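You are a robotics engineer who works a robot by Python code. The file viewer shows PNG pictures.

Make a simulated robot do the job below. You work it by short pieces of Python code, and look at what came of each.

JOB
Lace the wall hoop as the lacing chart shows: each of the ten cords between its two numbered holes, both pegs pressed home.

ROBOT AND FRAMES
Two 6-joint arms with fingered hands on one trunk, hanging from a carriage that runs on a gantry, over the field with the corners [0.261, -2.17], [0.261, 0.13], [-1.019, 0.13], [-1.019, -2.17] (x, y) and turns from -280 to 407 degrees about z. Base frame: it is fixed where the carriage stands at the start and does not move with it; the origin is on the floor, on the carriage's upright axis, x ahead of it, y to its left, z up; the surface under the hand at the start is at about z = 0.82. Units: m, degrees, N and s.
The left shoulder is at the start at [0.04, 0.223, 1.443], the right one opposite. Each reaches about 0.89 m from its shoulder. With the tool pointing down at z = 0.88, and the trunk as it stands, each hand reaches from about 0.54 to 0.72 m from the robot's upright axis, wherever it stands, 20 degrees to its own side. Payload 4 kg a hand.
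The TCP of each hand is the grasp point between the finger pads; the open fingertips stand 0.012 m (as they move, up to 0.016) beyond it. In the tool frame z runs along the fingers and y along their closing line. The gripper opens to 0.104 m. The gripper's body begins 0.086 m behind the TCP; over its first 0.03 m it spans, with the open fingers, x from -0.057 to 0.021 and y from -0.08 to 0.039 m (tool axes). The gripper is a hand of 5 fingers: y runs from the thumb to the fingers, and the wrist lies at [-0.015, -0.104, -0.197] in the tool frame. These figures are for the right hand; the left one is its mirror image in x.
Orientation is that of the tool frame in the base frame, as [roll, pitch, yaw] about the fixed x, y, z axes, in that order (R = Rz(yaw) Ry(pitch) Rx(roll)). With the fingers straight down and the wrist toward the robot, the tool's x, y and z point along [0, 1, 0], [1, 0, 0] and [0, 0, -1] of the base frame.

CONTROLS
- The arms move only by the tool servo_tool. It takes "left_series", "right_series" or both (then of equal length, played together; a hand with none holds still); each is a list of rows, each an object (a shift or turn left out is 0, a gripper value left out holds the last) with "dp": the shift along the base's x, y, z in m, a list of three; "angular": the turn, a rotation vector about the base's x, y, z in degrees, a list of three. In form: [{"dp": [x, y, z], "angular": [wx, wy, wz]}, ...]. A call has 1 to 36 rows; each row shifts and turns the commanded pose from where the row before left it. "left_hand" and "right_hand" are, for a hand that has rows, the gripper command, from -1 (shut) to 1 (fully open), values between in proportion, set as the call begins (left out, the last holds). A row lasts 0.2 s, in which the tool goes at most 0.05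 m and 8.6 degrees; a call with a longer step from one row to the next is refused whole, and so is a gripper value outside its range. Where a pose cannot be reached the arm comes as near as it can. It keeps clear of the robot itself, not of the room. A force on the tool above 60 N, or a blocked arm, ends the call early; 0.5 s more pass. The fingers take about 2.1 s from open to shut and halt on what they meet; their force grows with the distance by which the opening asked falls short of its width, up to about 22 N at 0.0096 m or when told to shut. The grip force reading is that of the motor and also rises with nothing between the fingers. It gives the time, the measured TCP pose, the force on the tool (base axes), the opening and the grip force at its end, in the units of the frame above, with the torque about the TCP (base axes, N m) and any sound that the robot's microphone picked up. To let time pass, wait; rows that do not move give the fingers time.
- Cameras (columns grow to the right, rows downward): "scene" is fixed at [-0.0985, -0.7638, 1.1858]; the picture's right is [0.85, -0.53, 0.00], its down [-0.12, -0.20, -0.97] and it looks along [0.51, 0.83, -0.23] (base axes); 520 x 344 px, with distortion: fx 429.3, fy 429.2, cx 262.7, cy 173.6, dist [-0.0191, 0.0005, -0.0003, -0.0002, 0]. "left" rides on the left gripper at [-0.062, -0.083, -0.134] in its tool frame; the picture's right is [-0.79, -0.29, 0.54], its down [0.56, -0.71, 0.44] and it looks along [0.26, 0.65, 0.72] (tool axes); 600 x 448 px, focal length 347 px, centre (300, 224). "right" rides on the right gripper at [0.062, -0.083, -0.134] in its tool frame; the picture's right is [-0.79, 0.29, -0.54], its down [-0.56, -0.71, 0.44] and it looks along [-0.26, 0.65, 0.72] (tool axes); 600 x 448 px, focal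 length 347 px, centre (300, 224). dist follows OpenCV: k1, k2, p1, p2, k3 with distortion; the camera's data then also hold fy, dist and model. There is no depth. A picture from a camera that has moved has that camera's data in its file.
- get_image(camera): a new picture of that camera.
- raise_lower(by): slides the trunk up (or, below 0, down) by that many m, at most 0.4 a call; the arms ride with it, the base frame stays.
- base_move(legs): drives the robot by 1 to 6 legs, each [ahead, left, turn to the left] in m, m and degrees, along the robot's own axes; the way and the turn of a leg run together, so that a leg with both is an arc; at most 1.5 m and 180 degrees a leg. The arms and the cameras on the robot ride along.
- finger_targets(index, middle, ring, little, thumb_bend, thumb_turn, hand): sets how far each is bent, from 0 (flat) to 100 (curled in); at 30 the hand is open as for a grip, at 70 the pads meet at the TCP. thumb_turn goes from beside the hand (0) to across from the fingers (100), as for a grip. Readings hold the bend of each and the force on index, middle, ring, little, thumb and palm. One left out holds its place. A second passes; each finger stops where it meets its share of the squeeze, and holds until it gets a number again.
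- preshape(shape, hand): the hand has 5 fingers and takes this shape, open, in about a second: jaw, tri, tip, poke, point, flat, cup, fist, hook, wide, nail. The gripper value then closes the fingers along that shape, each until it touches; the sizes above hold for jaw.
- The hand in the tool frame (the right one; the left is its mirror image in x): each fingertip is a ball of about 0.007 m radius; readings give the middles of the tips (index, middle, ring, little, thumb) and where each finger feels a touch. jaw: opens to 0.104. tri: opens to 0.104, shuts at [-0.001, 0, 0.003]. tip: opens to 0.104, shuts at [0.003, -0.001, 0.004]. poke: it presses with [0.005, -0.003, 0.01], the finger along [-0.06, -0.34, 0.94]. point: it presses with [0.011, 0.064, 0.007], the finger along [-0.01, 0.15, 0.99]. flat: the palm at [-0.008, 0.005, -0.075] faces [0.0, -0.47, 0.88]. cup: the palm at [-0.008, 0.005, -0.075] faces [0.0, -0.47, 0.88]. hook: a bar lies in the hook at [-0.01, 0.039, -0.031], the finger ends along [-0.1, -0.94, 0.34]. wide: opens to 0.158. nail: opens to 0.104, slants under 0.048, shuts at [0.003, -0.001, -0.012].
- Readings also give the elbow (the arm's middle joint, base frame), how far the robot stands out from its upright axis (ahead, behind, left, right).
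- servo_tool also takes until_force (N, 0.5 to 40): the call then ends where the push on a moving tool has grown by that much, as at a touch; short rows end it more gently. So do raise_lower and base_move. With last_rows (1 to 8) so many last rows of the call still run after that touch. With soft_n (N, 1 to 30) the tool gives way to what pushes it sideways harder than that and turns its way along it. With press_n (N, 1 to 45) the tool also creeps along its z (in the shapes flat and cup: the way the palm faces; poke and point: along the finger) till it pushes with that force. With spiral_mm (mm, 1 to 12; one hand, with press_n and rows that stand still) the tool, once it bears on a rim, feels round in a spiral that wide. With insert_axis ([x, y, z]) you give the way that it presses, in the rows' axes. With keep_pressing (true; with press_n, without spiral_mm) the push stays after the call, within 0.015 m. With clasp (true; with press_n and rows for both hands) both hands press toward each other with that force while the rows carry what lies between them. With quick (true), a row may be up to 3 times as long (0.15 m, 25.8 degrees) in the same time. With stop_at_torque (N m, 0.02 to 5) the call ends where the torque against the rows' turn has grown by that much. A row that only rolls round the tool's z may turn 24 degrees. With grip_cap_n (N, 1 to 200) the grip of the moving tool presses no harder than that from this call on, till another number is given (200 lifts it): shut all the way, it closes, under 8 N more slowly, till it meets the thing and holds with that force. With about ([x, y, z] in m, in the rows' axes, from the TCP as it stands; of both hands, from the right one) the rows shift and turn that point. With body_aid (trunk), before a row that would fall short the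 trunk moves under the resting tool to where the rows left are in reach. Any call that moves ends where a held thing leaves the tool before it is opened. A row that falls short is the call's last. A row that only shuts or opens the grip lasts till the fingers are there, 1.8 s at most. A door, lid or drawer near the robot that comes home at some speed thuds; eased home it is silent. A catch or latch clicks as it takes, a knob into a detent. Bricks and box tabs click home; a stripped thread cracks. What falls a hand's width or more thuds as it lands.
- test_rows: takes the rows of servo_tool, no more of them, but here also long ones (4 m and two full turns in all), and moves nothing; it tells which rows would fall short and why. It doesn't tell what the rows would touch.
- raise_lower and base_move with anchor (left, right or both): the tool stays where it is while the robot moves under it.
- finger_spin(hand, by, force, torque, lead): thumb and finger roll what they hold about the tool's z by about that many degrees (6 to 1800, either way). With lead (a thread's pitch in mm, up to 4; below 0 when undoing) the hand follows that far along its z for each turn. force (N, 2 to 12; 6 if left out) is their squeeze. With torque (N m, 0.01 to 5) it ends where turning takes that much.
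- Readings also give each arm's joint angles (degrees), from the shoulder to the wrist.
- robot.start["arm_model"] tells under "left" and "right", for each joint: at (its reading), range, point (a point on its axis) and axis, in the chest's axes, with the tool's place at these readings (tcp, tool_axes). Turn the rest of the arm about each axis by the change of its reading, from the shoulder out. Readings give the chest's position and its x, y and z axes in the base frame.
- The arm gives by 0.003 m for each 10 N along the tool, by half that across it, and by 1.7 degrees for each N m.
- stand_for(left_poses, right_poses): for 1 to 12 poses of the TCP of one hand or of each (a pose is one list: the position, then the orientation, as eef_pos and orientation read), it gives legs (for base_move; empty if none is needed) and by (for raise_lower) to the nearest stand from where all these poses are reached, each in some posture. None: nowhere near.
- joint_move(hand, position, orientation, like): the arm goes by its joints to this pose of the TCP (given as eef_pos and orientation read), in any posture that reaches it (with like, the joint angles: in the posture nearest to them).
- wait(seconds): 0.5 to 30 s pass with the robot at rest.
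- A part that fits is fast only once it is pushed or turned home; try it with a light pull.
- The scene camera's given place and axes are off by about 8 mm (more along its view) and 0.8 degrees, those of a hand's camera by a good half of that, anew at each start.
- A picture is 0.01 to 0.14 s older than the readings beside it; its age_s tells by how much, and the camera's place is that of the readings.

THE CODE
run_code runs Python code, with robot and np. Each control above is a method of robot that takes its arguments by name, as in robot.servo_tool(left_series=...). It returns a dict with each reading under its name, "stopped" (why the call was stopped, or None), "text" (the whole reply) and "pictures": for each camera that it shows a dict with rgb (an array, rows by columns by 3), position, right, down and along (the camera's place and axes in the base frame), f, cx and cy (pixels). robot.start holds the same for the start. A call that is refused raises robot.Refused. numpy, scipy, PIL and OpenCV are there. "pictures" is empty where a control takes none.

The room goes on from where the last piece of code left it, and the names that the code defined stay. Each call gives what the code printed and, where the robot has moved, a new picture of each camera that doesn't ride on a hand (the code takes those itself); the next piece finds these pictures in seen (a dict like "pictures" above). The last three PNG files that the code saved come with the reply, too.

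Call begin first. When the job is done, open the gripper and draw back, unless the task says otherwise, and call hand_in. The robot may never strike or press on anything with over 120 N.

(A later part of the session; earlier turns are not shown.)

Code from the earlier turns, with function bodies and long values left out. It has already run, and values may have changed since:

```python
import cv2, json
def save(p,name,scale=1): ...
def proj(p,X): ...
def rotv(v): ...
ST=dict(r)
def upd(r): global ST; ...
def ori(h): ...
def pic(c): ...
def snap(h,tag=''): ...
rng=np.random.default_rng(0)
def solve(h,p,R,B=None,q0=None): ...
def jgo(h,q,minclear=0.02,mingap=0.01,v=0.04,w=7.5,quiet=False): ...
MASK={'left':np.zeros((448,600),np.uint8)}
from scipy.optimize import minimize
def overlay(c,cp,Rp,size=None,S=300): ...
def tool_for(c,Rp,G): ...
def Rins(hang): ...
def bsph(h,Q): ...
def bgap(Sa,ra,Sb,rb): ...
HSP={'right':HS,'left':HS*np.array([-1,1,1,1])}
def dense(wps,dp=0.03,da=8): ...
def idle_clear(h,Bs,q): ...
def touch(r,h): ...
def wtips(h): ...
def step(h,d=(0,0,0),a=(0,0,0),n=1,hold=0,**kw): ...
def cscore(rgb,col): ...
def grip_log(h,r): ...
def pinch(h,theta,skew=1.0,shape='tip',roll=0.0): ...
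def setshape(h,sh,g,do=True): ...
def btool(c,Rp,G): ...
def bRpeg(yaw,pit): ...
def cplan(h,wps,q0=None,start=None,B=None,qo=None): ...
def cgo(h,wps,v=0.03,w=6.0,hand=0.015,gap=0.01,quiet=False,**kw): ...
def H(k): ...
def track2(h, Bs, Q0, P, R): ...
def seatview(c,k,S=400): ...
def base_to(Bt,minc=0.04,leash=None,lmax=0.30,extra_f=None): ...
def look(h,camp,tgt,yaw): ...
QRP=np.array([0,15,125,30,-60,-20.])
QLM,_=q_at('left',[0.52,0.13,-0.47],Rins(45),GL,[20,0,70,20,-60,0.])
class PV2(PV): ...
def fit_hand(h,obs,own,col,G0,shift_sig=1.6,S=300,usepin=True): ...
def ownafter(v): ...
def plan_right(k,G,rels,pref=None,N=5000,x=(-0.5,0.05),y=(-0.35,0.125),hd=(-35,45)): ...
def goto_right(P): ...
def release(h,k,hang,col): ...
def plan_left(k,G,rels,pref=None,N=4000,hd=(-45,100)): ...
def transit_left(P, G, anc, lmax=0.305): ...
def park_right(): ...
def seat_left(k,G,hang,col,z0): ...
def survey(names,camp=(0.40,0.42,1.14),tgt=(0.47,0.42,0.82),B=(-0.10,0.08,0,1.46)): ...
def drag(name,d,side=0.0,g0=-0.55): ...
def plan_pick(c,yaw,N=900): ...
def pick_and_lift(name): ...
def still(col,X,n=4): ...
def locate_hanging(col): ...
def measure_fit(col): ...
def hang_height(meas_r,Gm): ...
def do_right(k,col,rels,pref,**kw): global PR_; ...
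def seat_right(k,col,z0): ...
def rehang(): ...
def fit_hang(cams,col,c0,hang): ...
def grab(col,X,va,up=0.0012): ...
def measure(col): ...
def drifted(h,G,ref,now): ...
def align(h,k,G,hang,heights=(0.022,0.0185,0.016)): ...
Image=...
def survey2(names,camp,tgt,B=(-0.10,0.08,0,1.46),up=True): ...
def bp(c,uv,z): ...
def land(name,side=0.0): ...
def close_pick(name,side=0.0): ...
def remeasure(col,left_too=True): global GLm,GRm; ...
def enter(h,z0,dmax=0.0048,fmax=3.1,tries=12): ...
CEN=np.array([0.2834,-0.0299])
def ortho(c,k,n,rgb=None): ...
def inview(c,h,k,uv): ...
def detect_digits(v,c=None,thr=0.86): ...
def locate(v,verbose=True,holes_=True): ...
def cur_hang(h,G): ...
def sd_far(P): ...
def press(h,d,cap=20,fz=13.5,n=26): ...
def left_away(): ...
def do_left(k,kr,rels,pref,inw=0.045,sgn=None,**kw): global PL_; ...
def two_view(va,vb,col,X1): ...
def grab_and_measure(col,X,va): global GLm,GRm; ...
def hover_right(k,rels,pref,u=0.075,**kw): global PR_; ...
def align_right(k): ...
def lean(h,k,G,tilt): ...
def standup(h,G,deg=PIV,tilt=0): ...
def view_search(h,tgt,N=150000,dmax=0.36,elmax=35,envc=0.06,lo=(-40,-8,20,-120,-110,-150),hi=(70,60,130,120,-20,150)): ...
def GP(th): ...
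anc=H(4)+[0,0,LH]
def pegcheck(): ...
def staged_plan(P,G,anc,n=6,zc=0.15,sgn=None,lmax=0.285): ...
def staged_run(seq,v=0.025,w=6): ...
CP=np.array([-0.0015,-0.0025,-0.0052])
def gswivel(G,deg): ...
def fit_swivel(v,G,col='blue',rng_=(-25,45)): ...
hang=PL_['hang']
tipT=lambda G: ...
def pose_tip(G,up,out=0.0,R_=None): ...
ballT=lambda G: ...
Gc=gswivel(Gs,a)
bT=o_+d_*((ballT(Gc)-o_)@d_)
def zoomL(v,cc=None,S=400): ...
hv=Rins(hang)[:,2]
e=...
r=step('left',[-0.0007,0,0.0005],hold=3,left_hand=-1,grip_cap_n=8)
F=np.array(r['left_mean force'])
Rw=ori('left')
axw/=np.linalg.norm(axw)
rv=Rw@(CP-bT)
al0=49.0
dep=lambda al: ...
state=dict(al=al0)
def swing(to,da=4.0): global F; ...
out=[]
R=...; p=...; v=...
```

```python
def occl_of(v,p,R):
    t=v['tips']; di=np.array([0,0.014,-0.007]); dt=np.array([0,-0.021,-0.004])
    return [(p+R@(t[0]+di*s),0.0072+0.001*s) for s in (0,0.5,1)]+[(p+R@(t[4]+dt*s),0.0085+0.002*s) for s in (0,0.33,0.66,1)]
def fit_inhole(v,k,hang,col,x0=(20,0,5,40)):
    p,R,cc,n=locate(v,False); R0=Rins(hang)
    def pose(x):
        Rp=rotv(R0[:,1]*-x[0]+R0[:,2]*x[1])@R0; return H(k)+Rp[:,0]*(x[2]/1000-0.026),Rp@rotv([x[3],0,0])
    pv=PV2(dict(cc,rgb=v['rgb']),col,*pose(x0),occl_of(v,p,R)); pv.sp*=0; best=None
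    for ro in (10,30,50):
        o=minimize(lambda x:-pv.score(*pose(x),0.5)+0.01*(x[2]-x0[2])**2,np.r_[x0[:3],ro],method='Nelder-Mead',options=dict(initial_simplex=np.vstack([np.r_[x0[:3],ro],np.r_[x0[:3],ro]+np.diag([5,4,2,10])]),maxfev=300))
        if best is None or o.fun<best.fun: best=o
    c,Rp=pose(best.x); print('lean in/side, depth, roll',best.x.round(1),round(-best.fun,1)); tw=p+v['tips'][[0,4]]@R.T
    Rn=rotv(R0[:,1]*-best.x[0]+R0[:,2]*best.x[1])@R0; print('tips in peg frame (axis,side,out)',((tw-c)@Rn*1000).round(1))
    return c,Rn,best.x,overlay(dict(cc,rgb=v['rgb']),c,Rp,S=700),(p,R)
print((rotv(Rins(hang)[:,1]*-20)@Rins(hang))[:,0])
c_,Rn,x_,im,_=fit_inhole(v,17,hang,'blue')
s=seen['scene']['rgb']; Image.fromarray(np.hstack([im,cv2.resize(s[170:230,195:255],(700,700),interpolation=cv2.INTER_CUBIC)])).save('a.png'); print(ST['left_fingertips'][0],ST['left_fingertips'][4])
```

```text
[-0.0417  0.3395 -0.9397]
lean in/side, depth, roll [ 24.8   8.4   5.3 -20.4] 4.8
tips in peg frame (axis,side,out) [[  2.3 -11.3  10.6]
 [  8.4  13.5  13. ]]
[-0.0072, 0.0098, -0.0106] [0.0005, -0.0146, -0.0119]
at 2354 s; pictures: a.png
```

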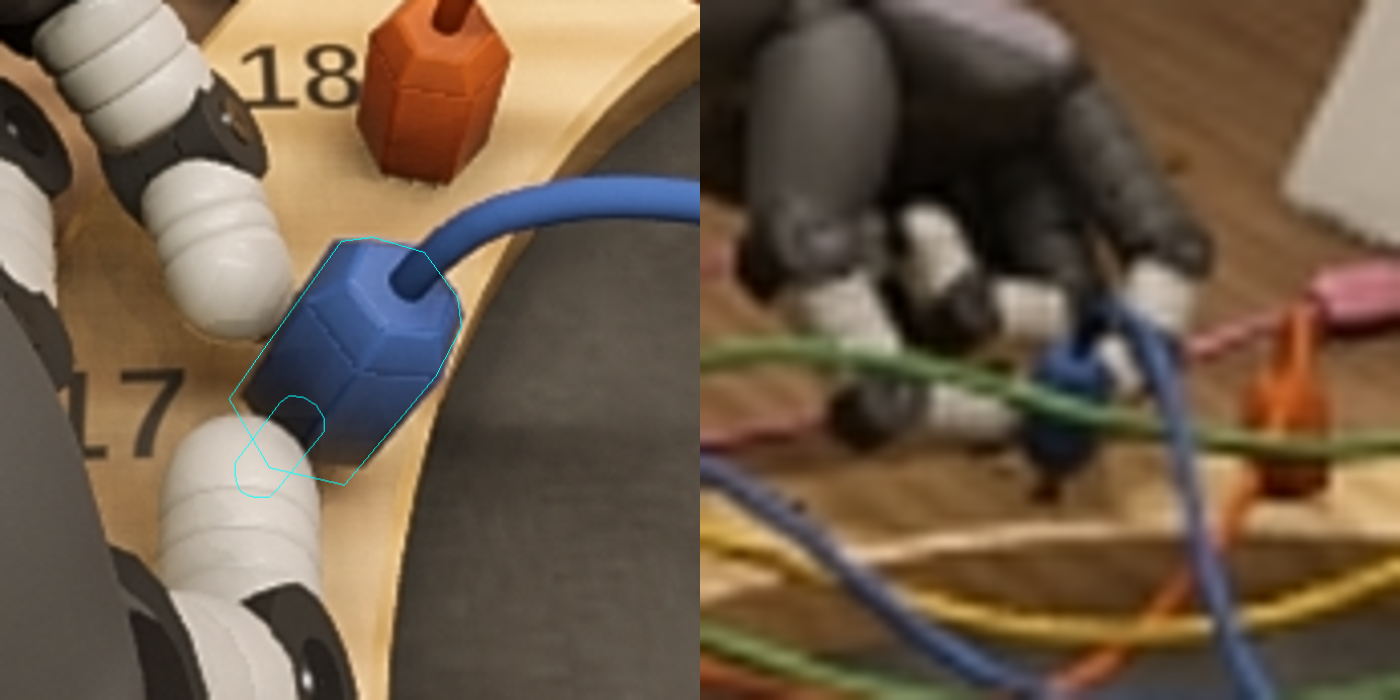

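```python
p,R=_; tw=p+v['tips'][[0,4]]@R.T; mid=tw.mean(0); tgt_=c_+0.0005*Rn[:,2]*-1; d=tgt_-mid; print((d*1000).round(1))
rows=[dict(dp=[0,0,0])]*2+[dict(dp=(d/3).tolist())]*3+[dict(dp=[0,0,0])]
r=robot.servo_tool(left_series=rows,left_hand=-0.52); upd(r); v1=snap('left')
r=step('left',hold=3,left_hand=-1,grip_cap_n=5); grip_log('left',r); v=snap('left')
c1,Rn1,x1,im1,_1=fit_inhole(v1,17,hang,'blue',x0=(25,8,5,40)); c_,Rn,x_,im,_=fit_inhole(v,17,hang,'blue',x0=(22,4,5,40))
Image.fromarray(np.hstack([im1,im])).save('a.png')
```

```text
[  3.1 -13.1  -0.5]
t 2359.6 w 0.0 gf 5.3 ff [0.0, 0.0, 0.0, 0.0, 0.1, 0.1] F [-0.06, 0.17, -0.02] [-0.0063  0.0021 -0.0125] [ 0.0004 -0.0066 -0.0125] [] None
lean in/side, depth, roll [35.3 12.6  0.9 13. ] 9.8
tips in peg frame (axis,side,out) [[ -0.5 -20.7   3. ]
 [  9.1  19.5   2.2]]
lean in/side, depth, roll [ 25.3 -48.7   4.6  99. ] 2.5
tips in peg frame (axis,side,out) [[ 12.  -21.3  -3.8]
 [  8.4 -12.    0.7]]
at 2360 s; pictures: scene, a.png
```

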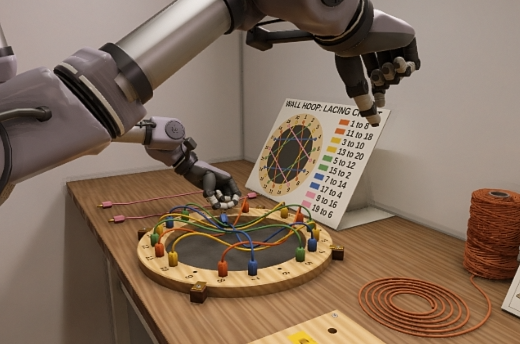

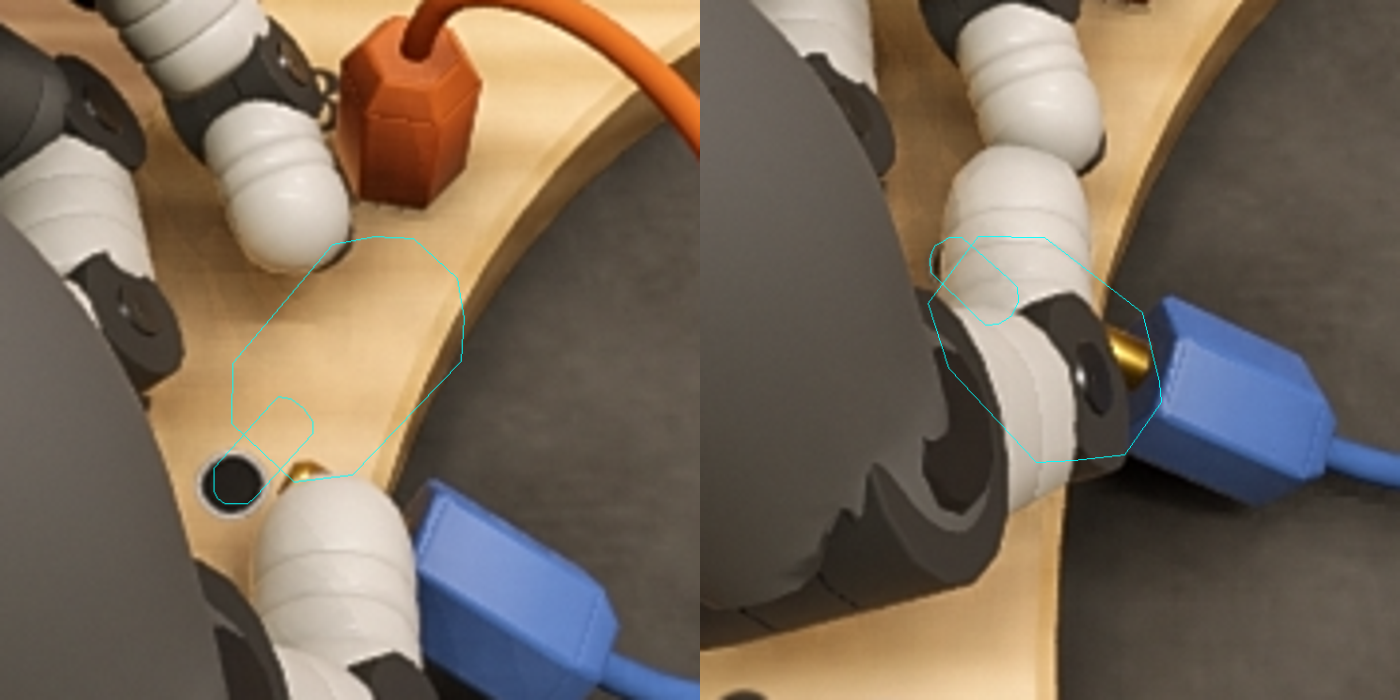

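```python
r=step('left',0.006*hv+[0,0,0.012],n=3,until_force=3); r=step('left',0.012*hv+[0,0,0.05],n=5,hold=2,until_force=3); v1=snap('left')
r=step('left',[-0.02,-0.02,0.04],n=4,hold=2); v2=snap('left')
Image.fromarray(cv2.resize(np.hstack([v1['rgb'],v2['rgb']]),None,fx=1.5,fy=1.5,interpolation=cv2.INTER_CUBIC)).save('a.png')
```

```text
at 2365 s; pictures: scene, a.png
```

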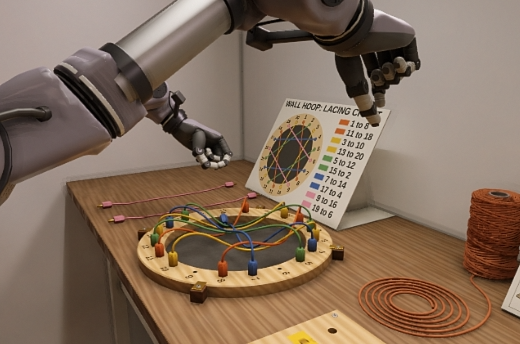

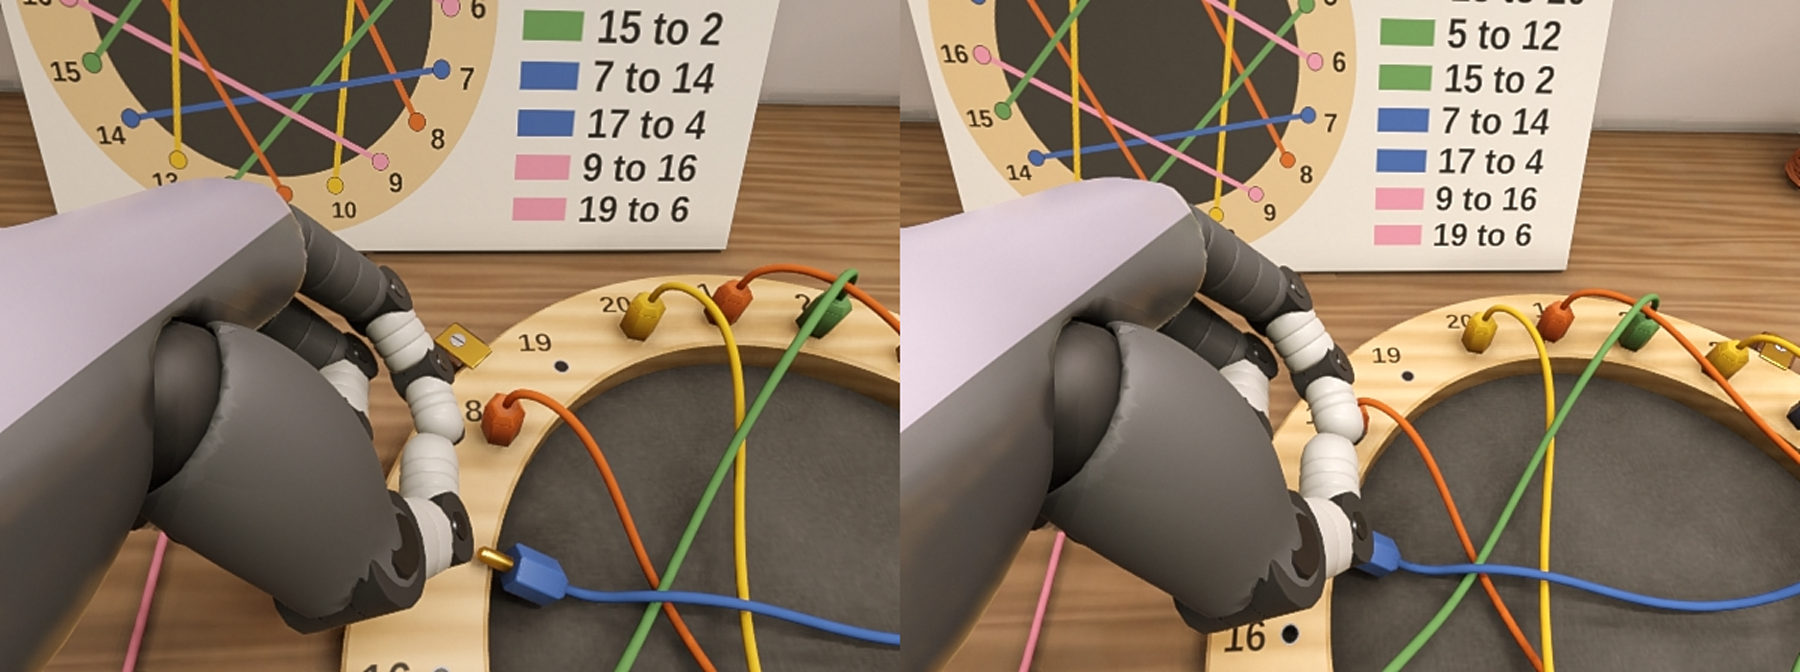

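```python
step('left',[0,0,0.03],n=2); setshape('left','tip',-0.3)
CV=[]
for camp,tgt in [((0.20,0.10,1.10),(0.30,0.09,0.84)),((0.33,0.13,1.11),(0.33,0.10,0.84)),((0.27,0.03,1.12),(0.32,0.04,0.84))]:
    try: CV.append(look('left',camp,tgt,0))
    except RuntimeError as e: print(e)
CC=[dict(locate(v)[2],rgb=v['rgb']) for v in CV]
Image.fromarray(np.hstack([v['rgb'] for v in CV])).save('a.png')
```

```text
left jgo None q [ -9.7   0.  111.3  15.7 -75.   36.2] dq 0.3 t 2370.5
left jgo None q [ 14.1   6.8  87.6  27.8 -95.5  41.9] dq 0.3 t 2372.2
left jgo None q [  5.5 -11.5  99.5   1.  -90.3  36.6] dq 1.1 t 2373.8
locate left [19] [19] med px 0.07 vs reading mm [-0.3  0.2 -0.7]
locate left [19] [19, 20] med px 0.16 vs reading mm [ 0.1  0.5 -0.1]
locate left [19] [19] med px 0.1 vs reading mm [ 0.3 -0.1  0.2]
at 2374 s; pictures: scene, a.png
```

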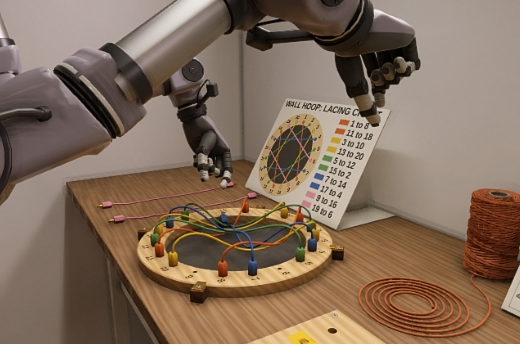

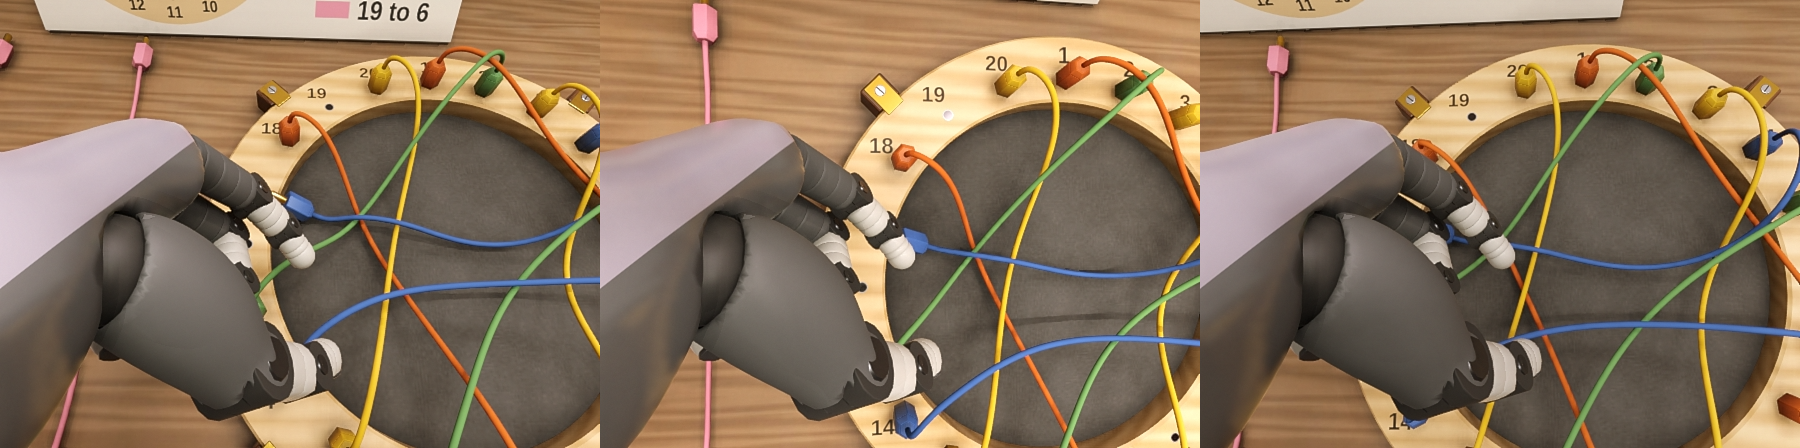

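```python
gx,gy,gz=np.meshgrid(np.arange(0.22,0.40,0.0015),np.arange(-0.15,0.125,0.002),np.arange(0.822,0.925,0.0015),indexing='ij'); PG=np.stack([gx,gy,gz],-1).reshape(-1,3)
PG=PG[np.linalg.norm(PG[:,:2]-CEN,axis=1)<0.145]; UV=[proj(c,PG) for c in CC]; VOX={}
for col in ('blue','green','yellow','orange'):
    good=np.zeros(len(PG),int); bad=np.zeros(len(PG),int)
    for c,uv in zip(CC,UV):
        s=cscore(c['rgb'],col)>0.3; ins=(uv[:,0]>0)&(uv[:,0]<599)&(uv[:,1]>0)&(uv[:,1]<447); iu=np.clip(np.round(uv).astype(int),0,[599,447]); vis=ins&~MASK['left'][iu[:,1],iu[:,0]].astype(bool)
        hit=s[iu[:,1],iu[:,0]]&ins; good+=hit; bad+=vis&~hit
    VOX[col]=PG[(good>=3)|((good==2)&(bad==0))]; print(col,len(VOX[col]))
B_=VOX['blue']; B_=B_[B_[:,0]>0.275]
for y in np.arange(0.11,-0.12,-0.01):
    m=abs(B_[:,1]-y)<0.0021
    if m.any(): print(round(y,3),np.median(B_[m],0).round(4),B_[m].std(0).round(4)[[0,2]],m.sum())
S_=2600; im=np.full((int(0.19*S_)+int(0.11*S_),int(0.28*S_),3),255,np.uint8)
for col,cl_ in dict(blue=(0,0,255),green=(0,160,0),yellow=(200,180,0),orange=(255,90,0)).items():
    V=VOX[col]; im[((0.405-V[:,0])*S_).astype(int),((0.128-V[:,1])*S_).astype(int)]=cl_; im[int(0.19*S_)+((0.928-V[:,2])*S_).astype(int),((0.128-V[:,1])*S_).astype(int)]=cl_
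Image.fromarray(cv2.erode(im,np.ones((4,4),np.uint8))).save('a.png')
```

```text
blue 7312
green 4536
yellow 7365
orange 4530
0.1 [0.3235 0.098  0.8445] [0.0026 0.0092] 82
0.09 [0.316 0.09  0.84 ] [0.0049 0.0122] 775
0.08 [0.3145 0.08   0.834 ] [0.0044 0.0094] 461
0.07 [0.31   0.07   0.8295] [0.0015 0.0045] 94
0.06 [0.3085 0.06   0.834 ] [0.0014 0.0051] 91
0.05 [0.307  0.05   0.8385] [0.0014 0.0052] 90
0.04 [0.3055 0.04   0.8445] [0.0012 0.0044] 59
0.03 [0.304 0.03  0.846] [0.0014 0.0049] 83
0.02 [0.3025 0.02   0.8445] [0.0013 0.0045] 79
0.01 [0.2995 0.01   0.846 ] [0.0014 0.004 ] 72
0.0 [0.298 0.    0.843] [0.0016 0.0046] 83
-0.01 [ 0.2965 -0.01    0.8415] [0.0016 0.0045] 85
-0.02 [ 0.2935 -0.02    0.8385] [0.0016 0.0047] 88
-0.03 [ 0.292 -0.03   0.837] [0.0016 0.0047] 90
-0.04 [ 0.289  -0.04    0.8355] [0.0016 0.005 ] 97
-0.05 [ 0.289 -0.05   0.834] [0.0015 0.0047] 95
-0.06 [ 0.2875 -0.06    0.834 ] [0.0013 0.0056] 104
-0.07 [ 0.2875 -0.07    0.8355] [0.0012 0.005 ] 95
-0.08 [ 0.2875 -0.08    0.8385] [0.0011 0.006 ] 106
-0.09 [ 0.289 -0.09   0.843] [0.0011 0.0057] 102
-0.1 [ 0.2905 -0.1     0.849 ] [0.0014 0.0063] 112
-0.11 [ 0.2935 -0.11    0.8527] [0.0015 0.0063] 78
at 2374 s; pictures: a.png
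```

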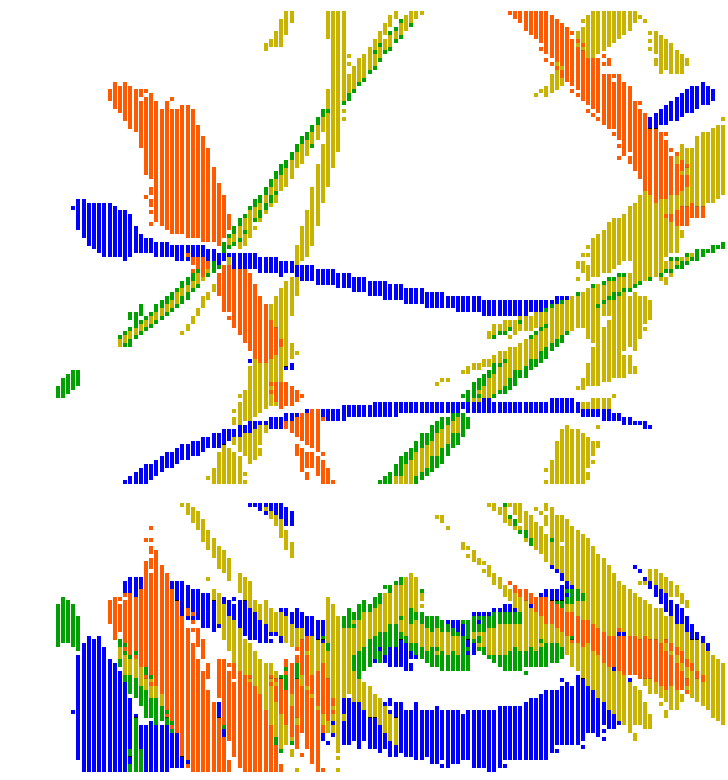

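```python
print(HSP['right'].round(3)[:14]); print(len(HSP['left']),len(HSP['right']))
GLT=pinch('left',65); print(GLT)
Rc_=rotv([0,0,258]); cS=np.array([0.296,-0.012,0.832])
def ring(c,th): return tool_for(np.array(c,float),Rc_,pinch('right',th))
WS=[ring(cS+[0,0,0.11],12),ring(cS+[0,0,0.05],12),ring(cS,12),ring([0.305,0.02,0.90],8),ring([0.315,0.035,0.96],0),ring([0.32,0.0,1.02],-18),ring([0.325,-0.055,1.068],-38)]
N=5000; Bs=np.c_[rng.uniform(-0.42,-0.05,N),rng.uniform(-0.2,0.12,N),rng.uniform(-30,25,N),rng.uniform(1.36,1.53,N)]
sr,QR_=track2('right',Bs,np.tile([15,5,80,20,-70,0.],(N,1)),[np.tile(p,(N,1)) for p,R in WS],[np.tile(R,(N,1,1)) for p,R in WS])
hl=rng.uniform(40,100,N); cH=np.tile([0.325,-0.03,0.985],(N,1)); p1,R1=btool(cH,bRpeg(hl,np.full(N,90.)),GLT)
sl,QL_=track2('left',Bs,np.tile(QLM,(N,1)),[p1-0.05*R1[:,:,2]+0.03*bRpeg(hl,np.full(N,90.))[:,:,2],p1],[R1,R1]); s=np.minimum(sr,sl); print((sr>0.4).sum(),(sl>0.4).sum(),(s>0.4).sum())
i=np.where(s>0.3)[0]; SR,rR=bsph('right',QR_[-1][i]); g=np.minimum(*[bgap(*bsph('left',Q[i]),SR,rR) for Q in QL_]); sc=np.minimum(s[i],g/0.03)
for j in np.argsort(-sc)[:6]: k=i[j]; print(k,sc[j].round(2),sr[k].round(2),sl[k].round(2),Bs[k].round(3),round(hl[k]),g[j].round(3),QR_[2][k].round(),QR_[-1][k].round(),QL_[1][k].round())
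```

```text
[[ 0.007  0.015  0.004  0.008]
 [ 0.008  0.025 -0.009  0.009]
 [ 0.01   0.036 -0.033  0.011]
 [ 0.011  0.037 -0.072  0.014]
 [ 0.    -0.016  0.003  0.008]
 [ 0.    -0.026 -0.016  0.01 ]
 [ 0.001 -0.036 -0.042  0.013]
 [ 0.002 -0.035 -0.08   0.02 ]
 [-0.01   0.024 -0.024  0.01 ]
 [-0.029  0.023 -0.028  0.01 ]
 [-0.048  0.02  -0.042  0.009]
 [-0.01   0.    -0.032  0.009]
 [-0.027 -0.002 -0.038  0.009]
 [-0.044 -0.002 -0.047  0.009]]
20 20
(array([-0.0036,  0.    ,  0.0035]), array([[ 0.4106,  0.2371,  0.8805],
       [ 0.1002, -0.9715,  0.2149],
       [ 0.9063,  0.    , -0.4226]]))
2 1482 0
at 2374 s; pictures: none, as the robot has not moved
```

```python
N=3000; Bs=np.c_[rng.uniform(-0.42,-0.0,N),rng.uniform(-0.25,0.12,N),rng.uniform(-40,35,N),rng.uniform(1.36,1.53,N)]
for j,(p,R) in enumerate(WS):
    s_,Q_=track2('right',Bs,np.tile([15,5,80,20,-70,0.],(N,1)),[np.tile(p,(N,1))],[np.tile(R,(N,1,1))]); k=s_.argmax(); print(j,(s_>0.4).sum(),Bs[k].round(2),Q_[0][k].round(),R[:,2].round(2))
ps=dense(WS,0.04,10); sr,QR_=track2('right',Bs,np.tile([15,5,80,20,-70,0.],(N,1)),[np.tile(p,(N,1)) for p,R in ps],[np.tile(R,(N,1,1)) for p,R in ps]); print((sr>0.4).sum(),sr.max())
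```

```text
0 107 [-0.36  0.11 33.92  1.49] [ 11.  10.  73. -31. -72.  62.] [-0.04 -0.2  -0.98]
1 102 [-0.38  0.1  32.76  1.36] [ 16.  10.  78. -29. -80.  55.] [-0.04 -0.2  -0.98]
2 88 [-0.38  0.1  32.76  1.36] [ 16.  10.  68. -31. -72.  60.] [-0.04 -0.2  -0.98]
3 89 [-0.38  0.1  32.76  1.36] [ 19.   9.  78. -28. -81.  55.] [-0.03 -0.14 -0.99]
4 103 [-0.36  0.11 33.92  1.49] [ 12.  10.  76. -23. -70.  64.] [ 0.  0. -1.]
5 219 [-0.37  0.11 31.34  1.49] [  7.  22.  90.   1. -67.  66.] [ 0.06  0.3  -0.95]
6 464 [-0.41  0.03 26.03  1.43] [ 19.  22.  92.  18. -67.  65.] [ 0.13  0.6  -0.79]
53 1.520098341042065
at 2374 s; pictures: none, as the robot has not moved
```

```python
cS=np.array([0.294,-0.02,0.831]); best=[]
def ring(c,th,yaw): return tool_for(np.array(c,float),rotv([0,0,yaw]),pinch('right',th))
for yaw,yawF in [(270,270),(280,280),(290,280),(290,295),(300,295)]:
    WS=[ring(cS+[0,0,0.11],8,yaw),ring(cS,8,yaw),ring([0.305,0.015,0.90],0,yaw),ring([0.315,0.025,0.96],-12,yaw),ring([0.32,-0.005,1.02],-28,yawF),ring([0.325,-0.06,1.068],-42,yawF)]
    ps=dense(WS,0.05,14); N=3000; Bs=np.c_[rng.uniform(-0.42,-0.1,N),rng.uniform(-0.1,0.122,N),rng.uniform(-15,30,N),rng.uniform(1.36,1.53,N)]
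    sr,QR_=track2('right',Bs,np.tile([15,5,80,20,-70,0.],(N,1)),[np.tile(p,(N,1)) for p,R in ps],[np.tile(R,(N,1,1)) for p,R in ps])
    if QR_ is None: print(yaw,'none'); continue
    i=np.repeat(np.where(sr>0.3)[0],6); n=len(i)
    if not n: continue
    hl=rng.uniform(30,110,n); cH=np.tile([0.325,-0.035,0.985],(n,1)); RH=bRpeg(hl,np.full(n,90.)); p1,R1=btool(cH,RH,GLT)
    sl,QL_=track2('left',Bs[i],np.tile(QLM,(n,1)),[p1-0.04*R1[:,:,2]+0.03*RH[:,:,2],p1],[R1,R1]); print(yaw,yawF,(sr>0.3).sum(),(sl>0.3).sum())
    if QL_ is None: continue
    SR,rR=bsph('right',QR_[-1][i]); g=np.minimum(*[bgap(*bsph('left',Q),SR,rR) for Q in QL_]); sc=np.minimum.reduce([sr[i],sl,g/0.025])
    for j in np.argsort(-sc)[:2]: k=i[j]; print('  ',sc[j].round(2),sr[k].round(2),sl[j].round(2),Bs[k].round(3),round(hl[j]),g[j].round(3),QR_[-1][k].round(),QL_[1][j].round()); best.append(dict(sc=sc[j],yaw=yaw,yawF=yawF,B=Bs[k],hl=hl[j],q0=QR_[0][k],WS=WS,qL=QL_[0][j]))
```

```text
270 270 231 0
280 280 312 0
290 280 343 0
290 295 366 0
300 295 436 0
at 2374 s; pictures: none, as the robot has not moved
```

```python
cand=[]; PF=np.array([0.325,-0.06,1.068])
for yawF in (260,275,290,305,320):
  for th in (-30,-45,-60):
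    p,R=ring(PF,th,yawF); N=1500; Bs=np.c_[rng.uniform(-0.42,-0.15,N),rng.uniform(-0.2,0.122,N),rng.uniform(-25,25,N),rng.uniform(1.38,1.53,N)]
    sr,QR_=track2('right',Bs,np.tile([30,0,70,40,-70,20.],(N,1)),[np.tile(p,(N,1))],[np.tile(R,(N,1,1))])
    hl=Bs[:,2]+rng.uniform(35,90,N); cH=np.tile(np.r_[PF[:2]-0.025*rotv([0,0,yawF])[:2,0],0.985],(N,1)); RH=bRpeg(hl,np.full(N,90.)); p1,R1=btool(cH,RH,GLT)
    sl,QL_=track2('left',Bs,np.tile(QLM,(N,1)),[p1-0.04*R1[:,:,2]+0.03*RH[:,:,2],p1],[R1,R1]); i=np.where(np.minimum(sr,sl)>0.3)[0]
    if not len(i): continue
    SR,rR=bsph('right',QR_[-1][i]); g=np.minimum(*[bgap(*bsph('left',Q[i]),SR,rR) for Q in QL_]); sc=np.minimum.reduce([sr[i],sl[i],g/0.025]); j=sc.argmax(); k=i[j]
    print(yawF,th,len(i),sc[j].round(2),sr[k].round(2),sl[k].round(2),Bs[k].round(2),round(hl[k]),g[j].round(3),QR_[-1][k].round(),QL_[1][k].round())
    cand.append(dict(sc=sc[j],yawF=yawF,th=th,B=Bs[k],hl=hl[k],qR=QR_[-1][k],qL=QL_[0][k]))
```

```text
260 -45 4 0.35 0.42 0.35 [-0.36  0.07 -8.87  1.39] 61 0.035 [ 39. -15.  72.  12. -70.  35.] [ 48. -17.  47.   8. -62.   9.]
260 -60 11 0.53 0.53 0.57 [ -0.29   0.1  -17.01   1.52] 57 0.033 [ 31. -12.  58.  40. -55.  17.] [ 33. -12.  50.  12. -51.   4.]
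275 -30 2 0.38 0.38 0.42 [-0.35  0.04 -8.56  1.52] 76 0.035 [ 44. -16.  44.  10. -54.  14.] [ 45. -15.  26.   0. -35.  23.]
275 -45 27 0.6 0.6 0.62 [ -0.35   0.09 -13.5    1.43] 50 0.022 [ 50. -12.  47.  30. -66.  13.] [ 49. -12.  39.  18. -59.  -3.]
275 -60 66 0.72 0.74 0.72 [ -0.32   0.09 -16.29   1.44] 42 0.018 [ 48. -10.  46.  47. -68.  11.] [ 42. -10.  52.  21. -68.  -8.]
290 -30 8 0.43 0.43 0.46 [-0.39 -0.13  6.08  1.44] 80 0.03 [ 51. -15.  46.  11. -63.  16.] [ 54. -15.  26.  10. -46.  10.]
290 -45 40 0.56 0.56 0.63 [ -0.32   0.02 -10.63   1.48] 59 0.02 [ 51. -13.  38.  36. -67.  -1.] [ 33. -12.  58.  14. -60.   2.]
290 -60 52 0.64 0.71 0.67 [-0.33 -0.   -9.18  1.4 ] 54 0.016 [ 52. -10.  46.  48. -77.   9.] [ 37. -11.  68.  16. -76.  -1.]
305 -30 18 0.44 0.44 0.44 [-0.32 -0.02 -5.57  1.48] 62 0.013 [ 50. -15.  43.  24. -72. -11.] [ 34. -14.  57.  12. -61.   1.]
305 -45 17 0.56 0.69 0.56 [-0.27 -0.19 12.71  1.53] 65 0.014 [ 33. -11.  61.  32. -69.   5.] [ 38. -13.  43.  23. -58. -19.]
305 -60 35 0.58 0.65 0.58 [-0.27 -0.19  7.19  1.51] 75 0.02 [ 41. -11.  45.  49. -68.   0.] [ 25. -10.  67.  16. -63.  -2.]
320 -30 14 0.35 0.71 0.35 [-0.36 -0.18 12.36  1.41] 77 0.013 [ 61. -10.  36.  28. -73.  -9.] [ 47. -17.  44.  11. -61.   3.]
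320 -45 13 0.33 0.33 0.49 [-0.28 -0.12 -2.25  1.43] 70 0.008 [ 58. -17.  32.  38. -81. -13.] [ 22. -10.  85.  13. -76.   5.]
320 -60 7 0.16 0.56 0.3 [-0.22 -0.17  5.22  1.46] 64 0.004 [ 40. -13.  55.  48. -88.  -1.] [ 17. -11.  87.  18. -79.  -8.]
at 2374 s; pictures: none, as the robot has not moved
```

```python
yaw=280; WS=[ring(cS+[0,0,0.12],8,yaw),ring(cS,8,yaw),ring([0.305,0.015,0.90],0,yaw),ring([0.315,0.025,0.96],-12,yaw),ring([0.32,-0.005,1.02],-30,276),ring(PF,-50,272)]
ps=dense(WS,0.05,14); N=5000; Bs=np.c_[rng.uniform(-0.42,-0.1,N),rng.uniform(0.0,0.12,N),rng.uniform(-15,30,N),rng.uniform(1.38,1.53,N)]
sr,QR_=track2('right',Bs,np.tile([15,5,80,20,-70,0.],(N,1)),[np.tile(p,(N,1)) for p,R in ps],[np.tile(R,(N,1,1)) for p,R in ps])
sc=np.minimum.reduce([sr,idle_clear('left',Bs,QRP)/0.07,np.full(N,0.8)])-0.3*np.linalg.norm((Bs-[-0.32,0.09,-16,1.46])*[1,1,0.008,0.3],axis=1); k=sc.argmax(); B1=Bs[k]; q0=QR_[0][k]; print(B1,sr[k],q0,QR_[-1][k])
jgo('left',QRP,quiet=True); step('right',hold=3,right_hand=-0.45)
qh,e=solve('right',WS[0][0]+[0,0,0.05],WS[0][1],B1,q0); base_to(B1); jgo('right',qh); cgo('right',[WS[0],ring(cS+[0,0,0.085],8,yaw)],v=0.015,quiet=True); upd(robot.wait(seconds=0.5))
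v=snap('right'); p,R,cc,n=locate(v); im=cv2.resize(v['rgb'],None,fx=1.6,fy=1.6,interpolation=cv2.INTER_CUBIC)
PATH=np.array([np.median(B_[abs(B_[:,1]-y)<0.0021],0) for y in np.arange(0.07,-0.11,-0.01)])
for q_ in proj(cc,PATH): cv2.circle(im,tuple(int(x) for x in (q_+.5)*1.6),3,(0,255,255),1)
for q_ in proj(cc,wtips('right')-[0,0,0.085]): cv2.circle(im,tuple(int(x) for x in (q_+.5)*1.6),15,(255,0,0),1)
Image.fromarray(im).save('a.png')
```

```text
[-0.3729  0.1192  9.1812  1.4352] 0.804602918819876 [ 26.3058  -8.2674  66.2358 -26.6101 -57.6354  18.7953] [ 30.102   19.2638  76.6169  49.8492 -66.8195  31.1429]
base [-0.371  0.12   9.265  1.434] clear 0.154
right jgo None q [ 27.3  -9.   74.1 -25.4 -65.9  14.8] dq 0.1 t 2384.4
locate right [6, 17, 19] [19] med px 0.12 vs reading mm [-1.   0.4  1.8]
at 2387 s; pictures: scene, a.png
```

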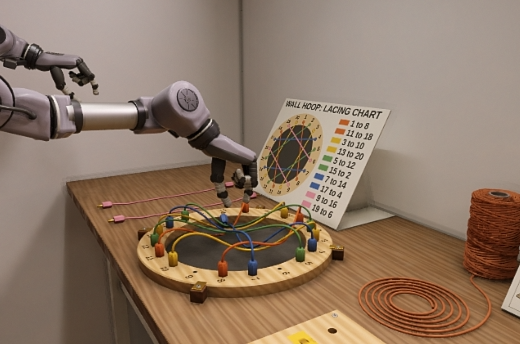

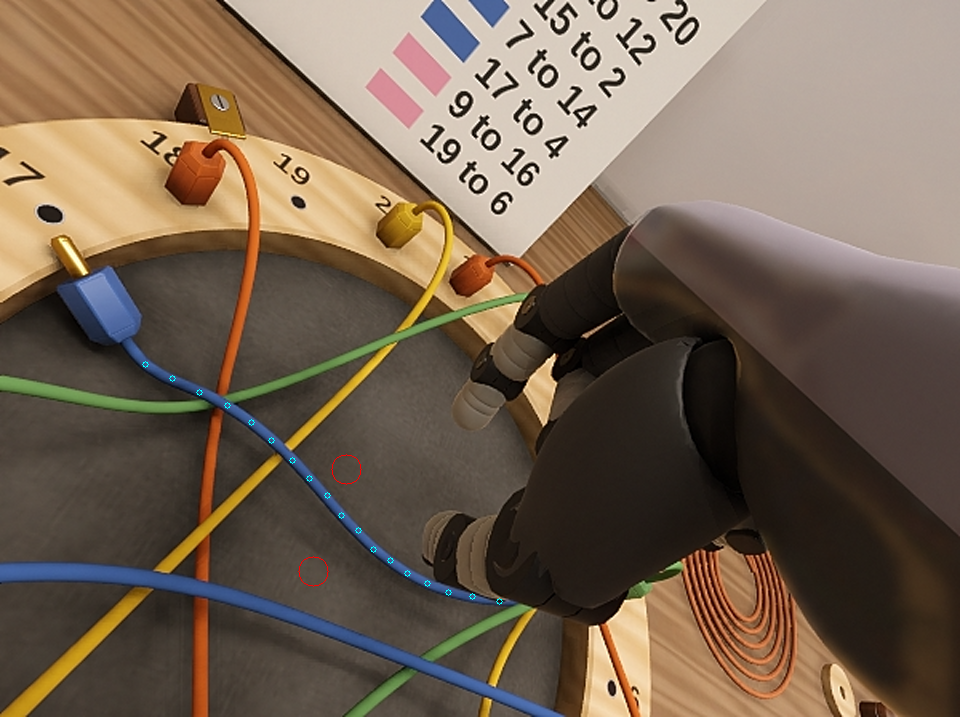

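```python
r=step('right',[0,0,-0.075],n=10,hold=1,until_force=2.5); print(r['stopped'],wtips('right').round(4).tolist(),r['right_finger forces'],r['right_contact_force'])
for i in range(6):
    if max(r['right_finger forces'])>0.7 or wtips('right')[:,2].min()<0.8292: break
    r=step('right',[0,0,-0.002],hold=2); print(wtips('right').round(4).tolist(),r['right_finger forces'],r['right_mean force'])
v=snap('right'); save(v,'a.png',1.6)
```

```text
None [[0.3142, -0.0175, 0.8408], [0.2704, -0.0221, 0.8414]] [0.1, 0.0, 0.1, 0.0, 0.1, 0.0] [0.8, -0.1, 0.2]
[[0.3145, -0.017, 0.8395], [0.2707, -0.0216, 0.8401]] [0.0, 0.0, 0.1, 0.0, 0.0, 0.0] [0.04, 0.46, -0.05]
[[0.3156, -0.0163, 0.8377], [0.2718, -0.0209, 0.8383]] [0.1, 0.0, 0.1, 0.1, 0.1, 0.1] [0.19, -0.22, -0.24]
[[0.3156, -0.0169, 0.8349], [0.2718, -0.0215, 0.8355]] [0.0, 0.0, 0.0, 0.0, 0.0, 0.0] [0.09, -0.15, 0.02]
[[0.3162, -0.0172, 0.8341], [0.2724, -0.0218, 0.8347]] [0.1, 0.0, 0.1, 0.0, 0.1, 0.0] [0.08, -0.03, 0.22]
[[0.3158, -0.0181, 0.83], [0.272, -0.0227, 0.8308]] [0.0, 0.0, 0.0, 0.1, 0.0, 0.0] [0.5, 0.32, 0.36]
[[0.3169, -0.0171, 0.8299], [0.272, -0.0224, 0.8318]] [0.0, 0.0, 0.1, 0.0, 6.6, 0.1] [-1.07, 0.49, 5.79]
at 2395 s; pictures: scene, a.png
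```

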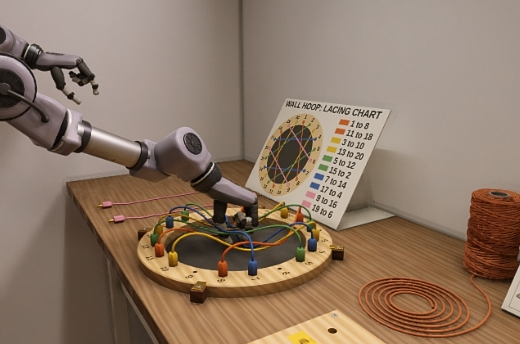

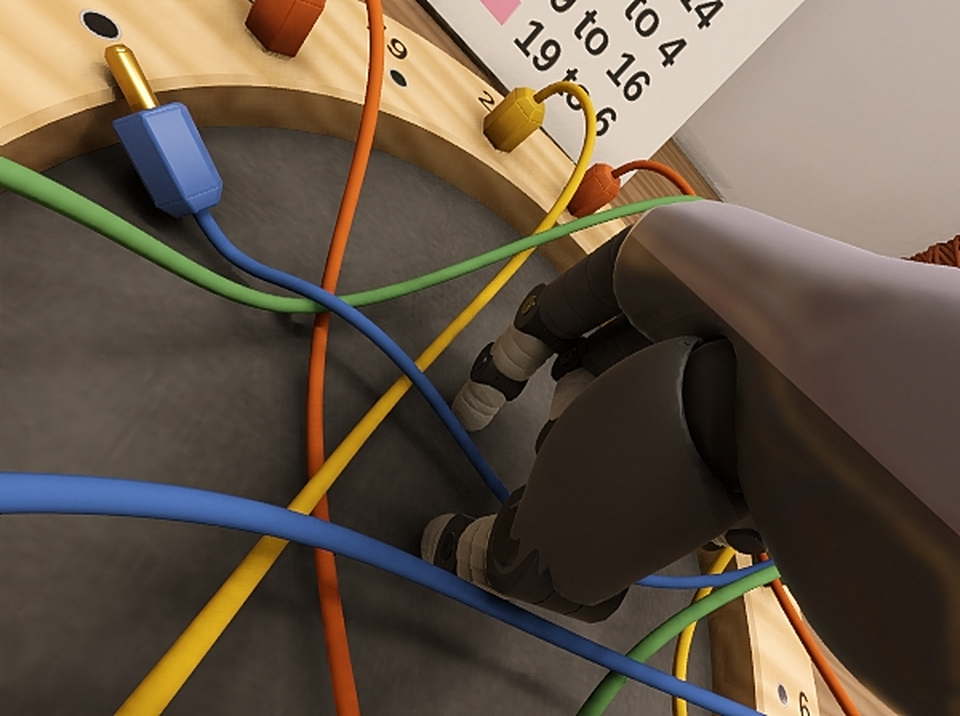

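```python
step('right',[0,0,0.002],hold=1); r=step('right',hold=5,right_hand=-1,grip_cap_n=8); grip_log('right',r); o=[snap('right')['rgb']]
cgo('right',[ring([0.298,-0.01,0.86],6,yaw),ring([0.305,0.015,0.90],0,yaw)],v=0.006,w=2,hand=-0.01,quiet=True); upd(robot.wait(seconds=0.5)); grip_log('right',ST); o.append(snap('right')['rgb'])
Image.fromarray(cv2.resize(np.hstack(o),None,fx=1.4,fy=1.4,interpolation=cv2.INTER_CUBIC)).save('a.png')
```

```text
t 2397.6 w 0.0001 gf 4.0 ff [0.0, 0.0, 0.0, 0.0, 0.8, 0.0] F [-0.04, -0.05, 1.24] [0.0058 0.0044 0.0039] [ 0.0002 -0.0066  0.0039] ['right_touch: [-, -, -, -, [0.0034, -0.0088, 0.012]]'] None
t 2402.7 w 0.0001 gf 7.8 ff [0.1, 0.0, 0.0, 0.0, 0.2, 0.0] F [-0.03, 0.03, 0.09] [0.0057 0.0021 0.0035] [-0.0013 -0.0039  0.0031] [] None
at 2403 s; pictures: scene, a.png
```

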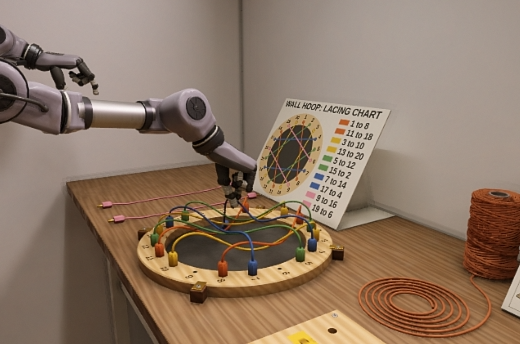

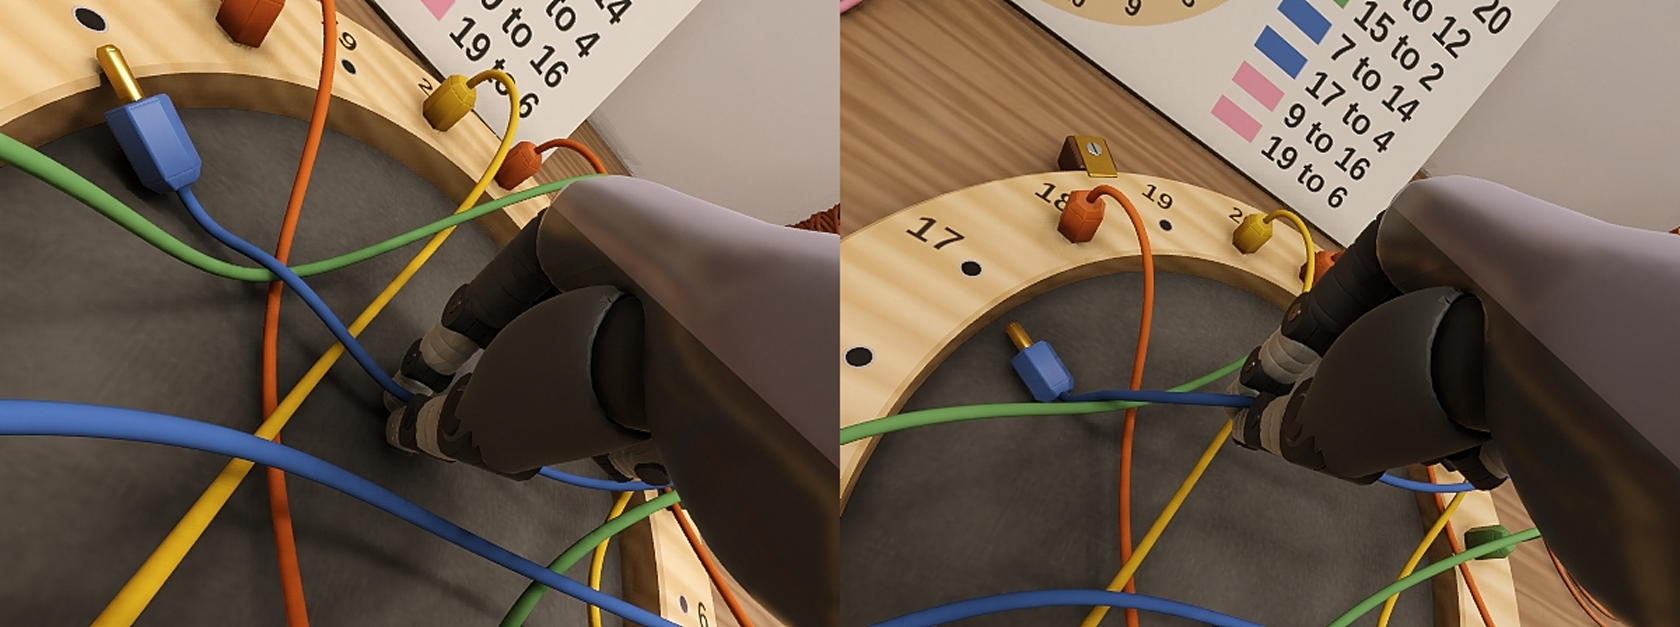

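```python
W2=[ring([0.31,0.045,0.92],-12,285),ring([0.312,0.06,0.945],-22,285),ring([0.313,0.055,0.98],-28,285)]
ps,Q,info=cplan('right',W2); print(info,Q[-1].round())
r=cgo('right',W2,v=0.006,w=2,quiet=True,until_force=3); upd(robot.wait(seconds=1)); grip_log('right',ST); save(snap('right'),'a.png',1.5)
```

```text
{'e': 0.0, 'jump': 3.5, 'mg': 15.2, 'cd': 0.09, 'q2': 9.4, 'arm': 0.188, 'hand': 0.071, 'gap': 0.345} [ 33.  -1.  65.  19. -64.  14.]
STOPPED stopped in row 20 (right hand): the force on the tool changed by as much as was asked; the commanded pose now lies on the row's line, as far along as the tool got
right cgo stopped in row 20 (right hand): the force on the tool changed by as much as was asked; the commanded pose now lies on the row's line, as far along as the tool got err [ -0.9  -1.1 -41.7] q [ 32.9  -3.9  58.7   9.1 -56.2  13. ] dq 9.5
Traceback (most recent call last):
  File "code217", line 3, in <module>
    r=cgo('right',W2,v=0.006,w=2,quiet=True,until_force=3); upd(robot.wait(seconds=1)); grip_log('right',ST); save(snap('right'),'a.png',1.5)
  File "code54", line 17, in cgo
    if r['stopped']: raise RuntimeError('stopped')
                     ^^^^^^^^^^^^^^^^^^^^^^^^^^^^^
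RuntimeError: stopped
at 2411 s; pictures: scene
```

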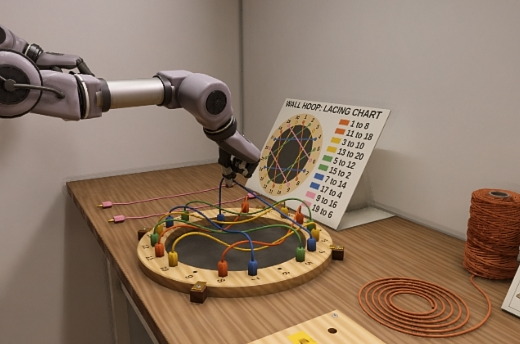

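```python
r=robot.wait(seconds=1); upd(r); grip_log('right',r); print(wtips('right'),np.linalg.norm(wtips('right').mean(0)-anc)); v=snap('right')
Image.fromarray(np.hstack([cv2.resize(v['rgb'],None,fx=1.5,fy=1.5,interpolation=cv2.INTER_CUBIC),cv2.resize(pic('scene')['rgb'][140:280,180:330],(720,672),interpolation=cv2.INTER_CUBIC)])).save('a.png')
```

```text
t 2412.8 w 0.0001 gf 8.0 ff [0.0, 0.0, 0.1, 0.1, 0.0, 0.0] F [0.73, -1.96, -1.0] [0.0043 0.0011 0.0027] [-0.0027 -0.0013  0.0024] [] None
[[0.3133 0.0538 0.9385]
 [0.311  0.0471 0.9365]] 0.23096115770899842
at 2413 s; pictures: scene, a.png
```

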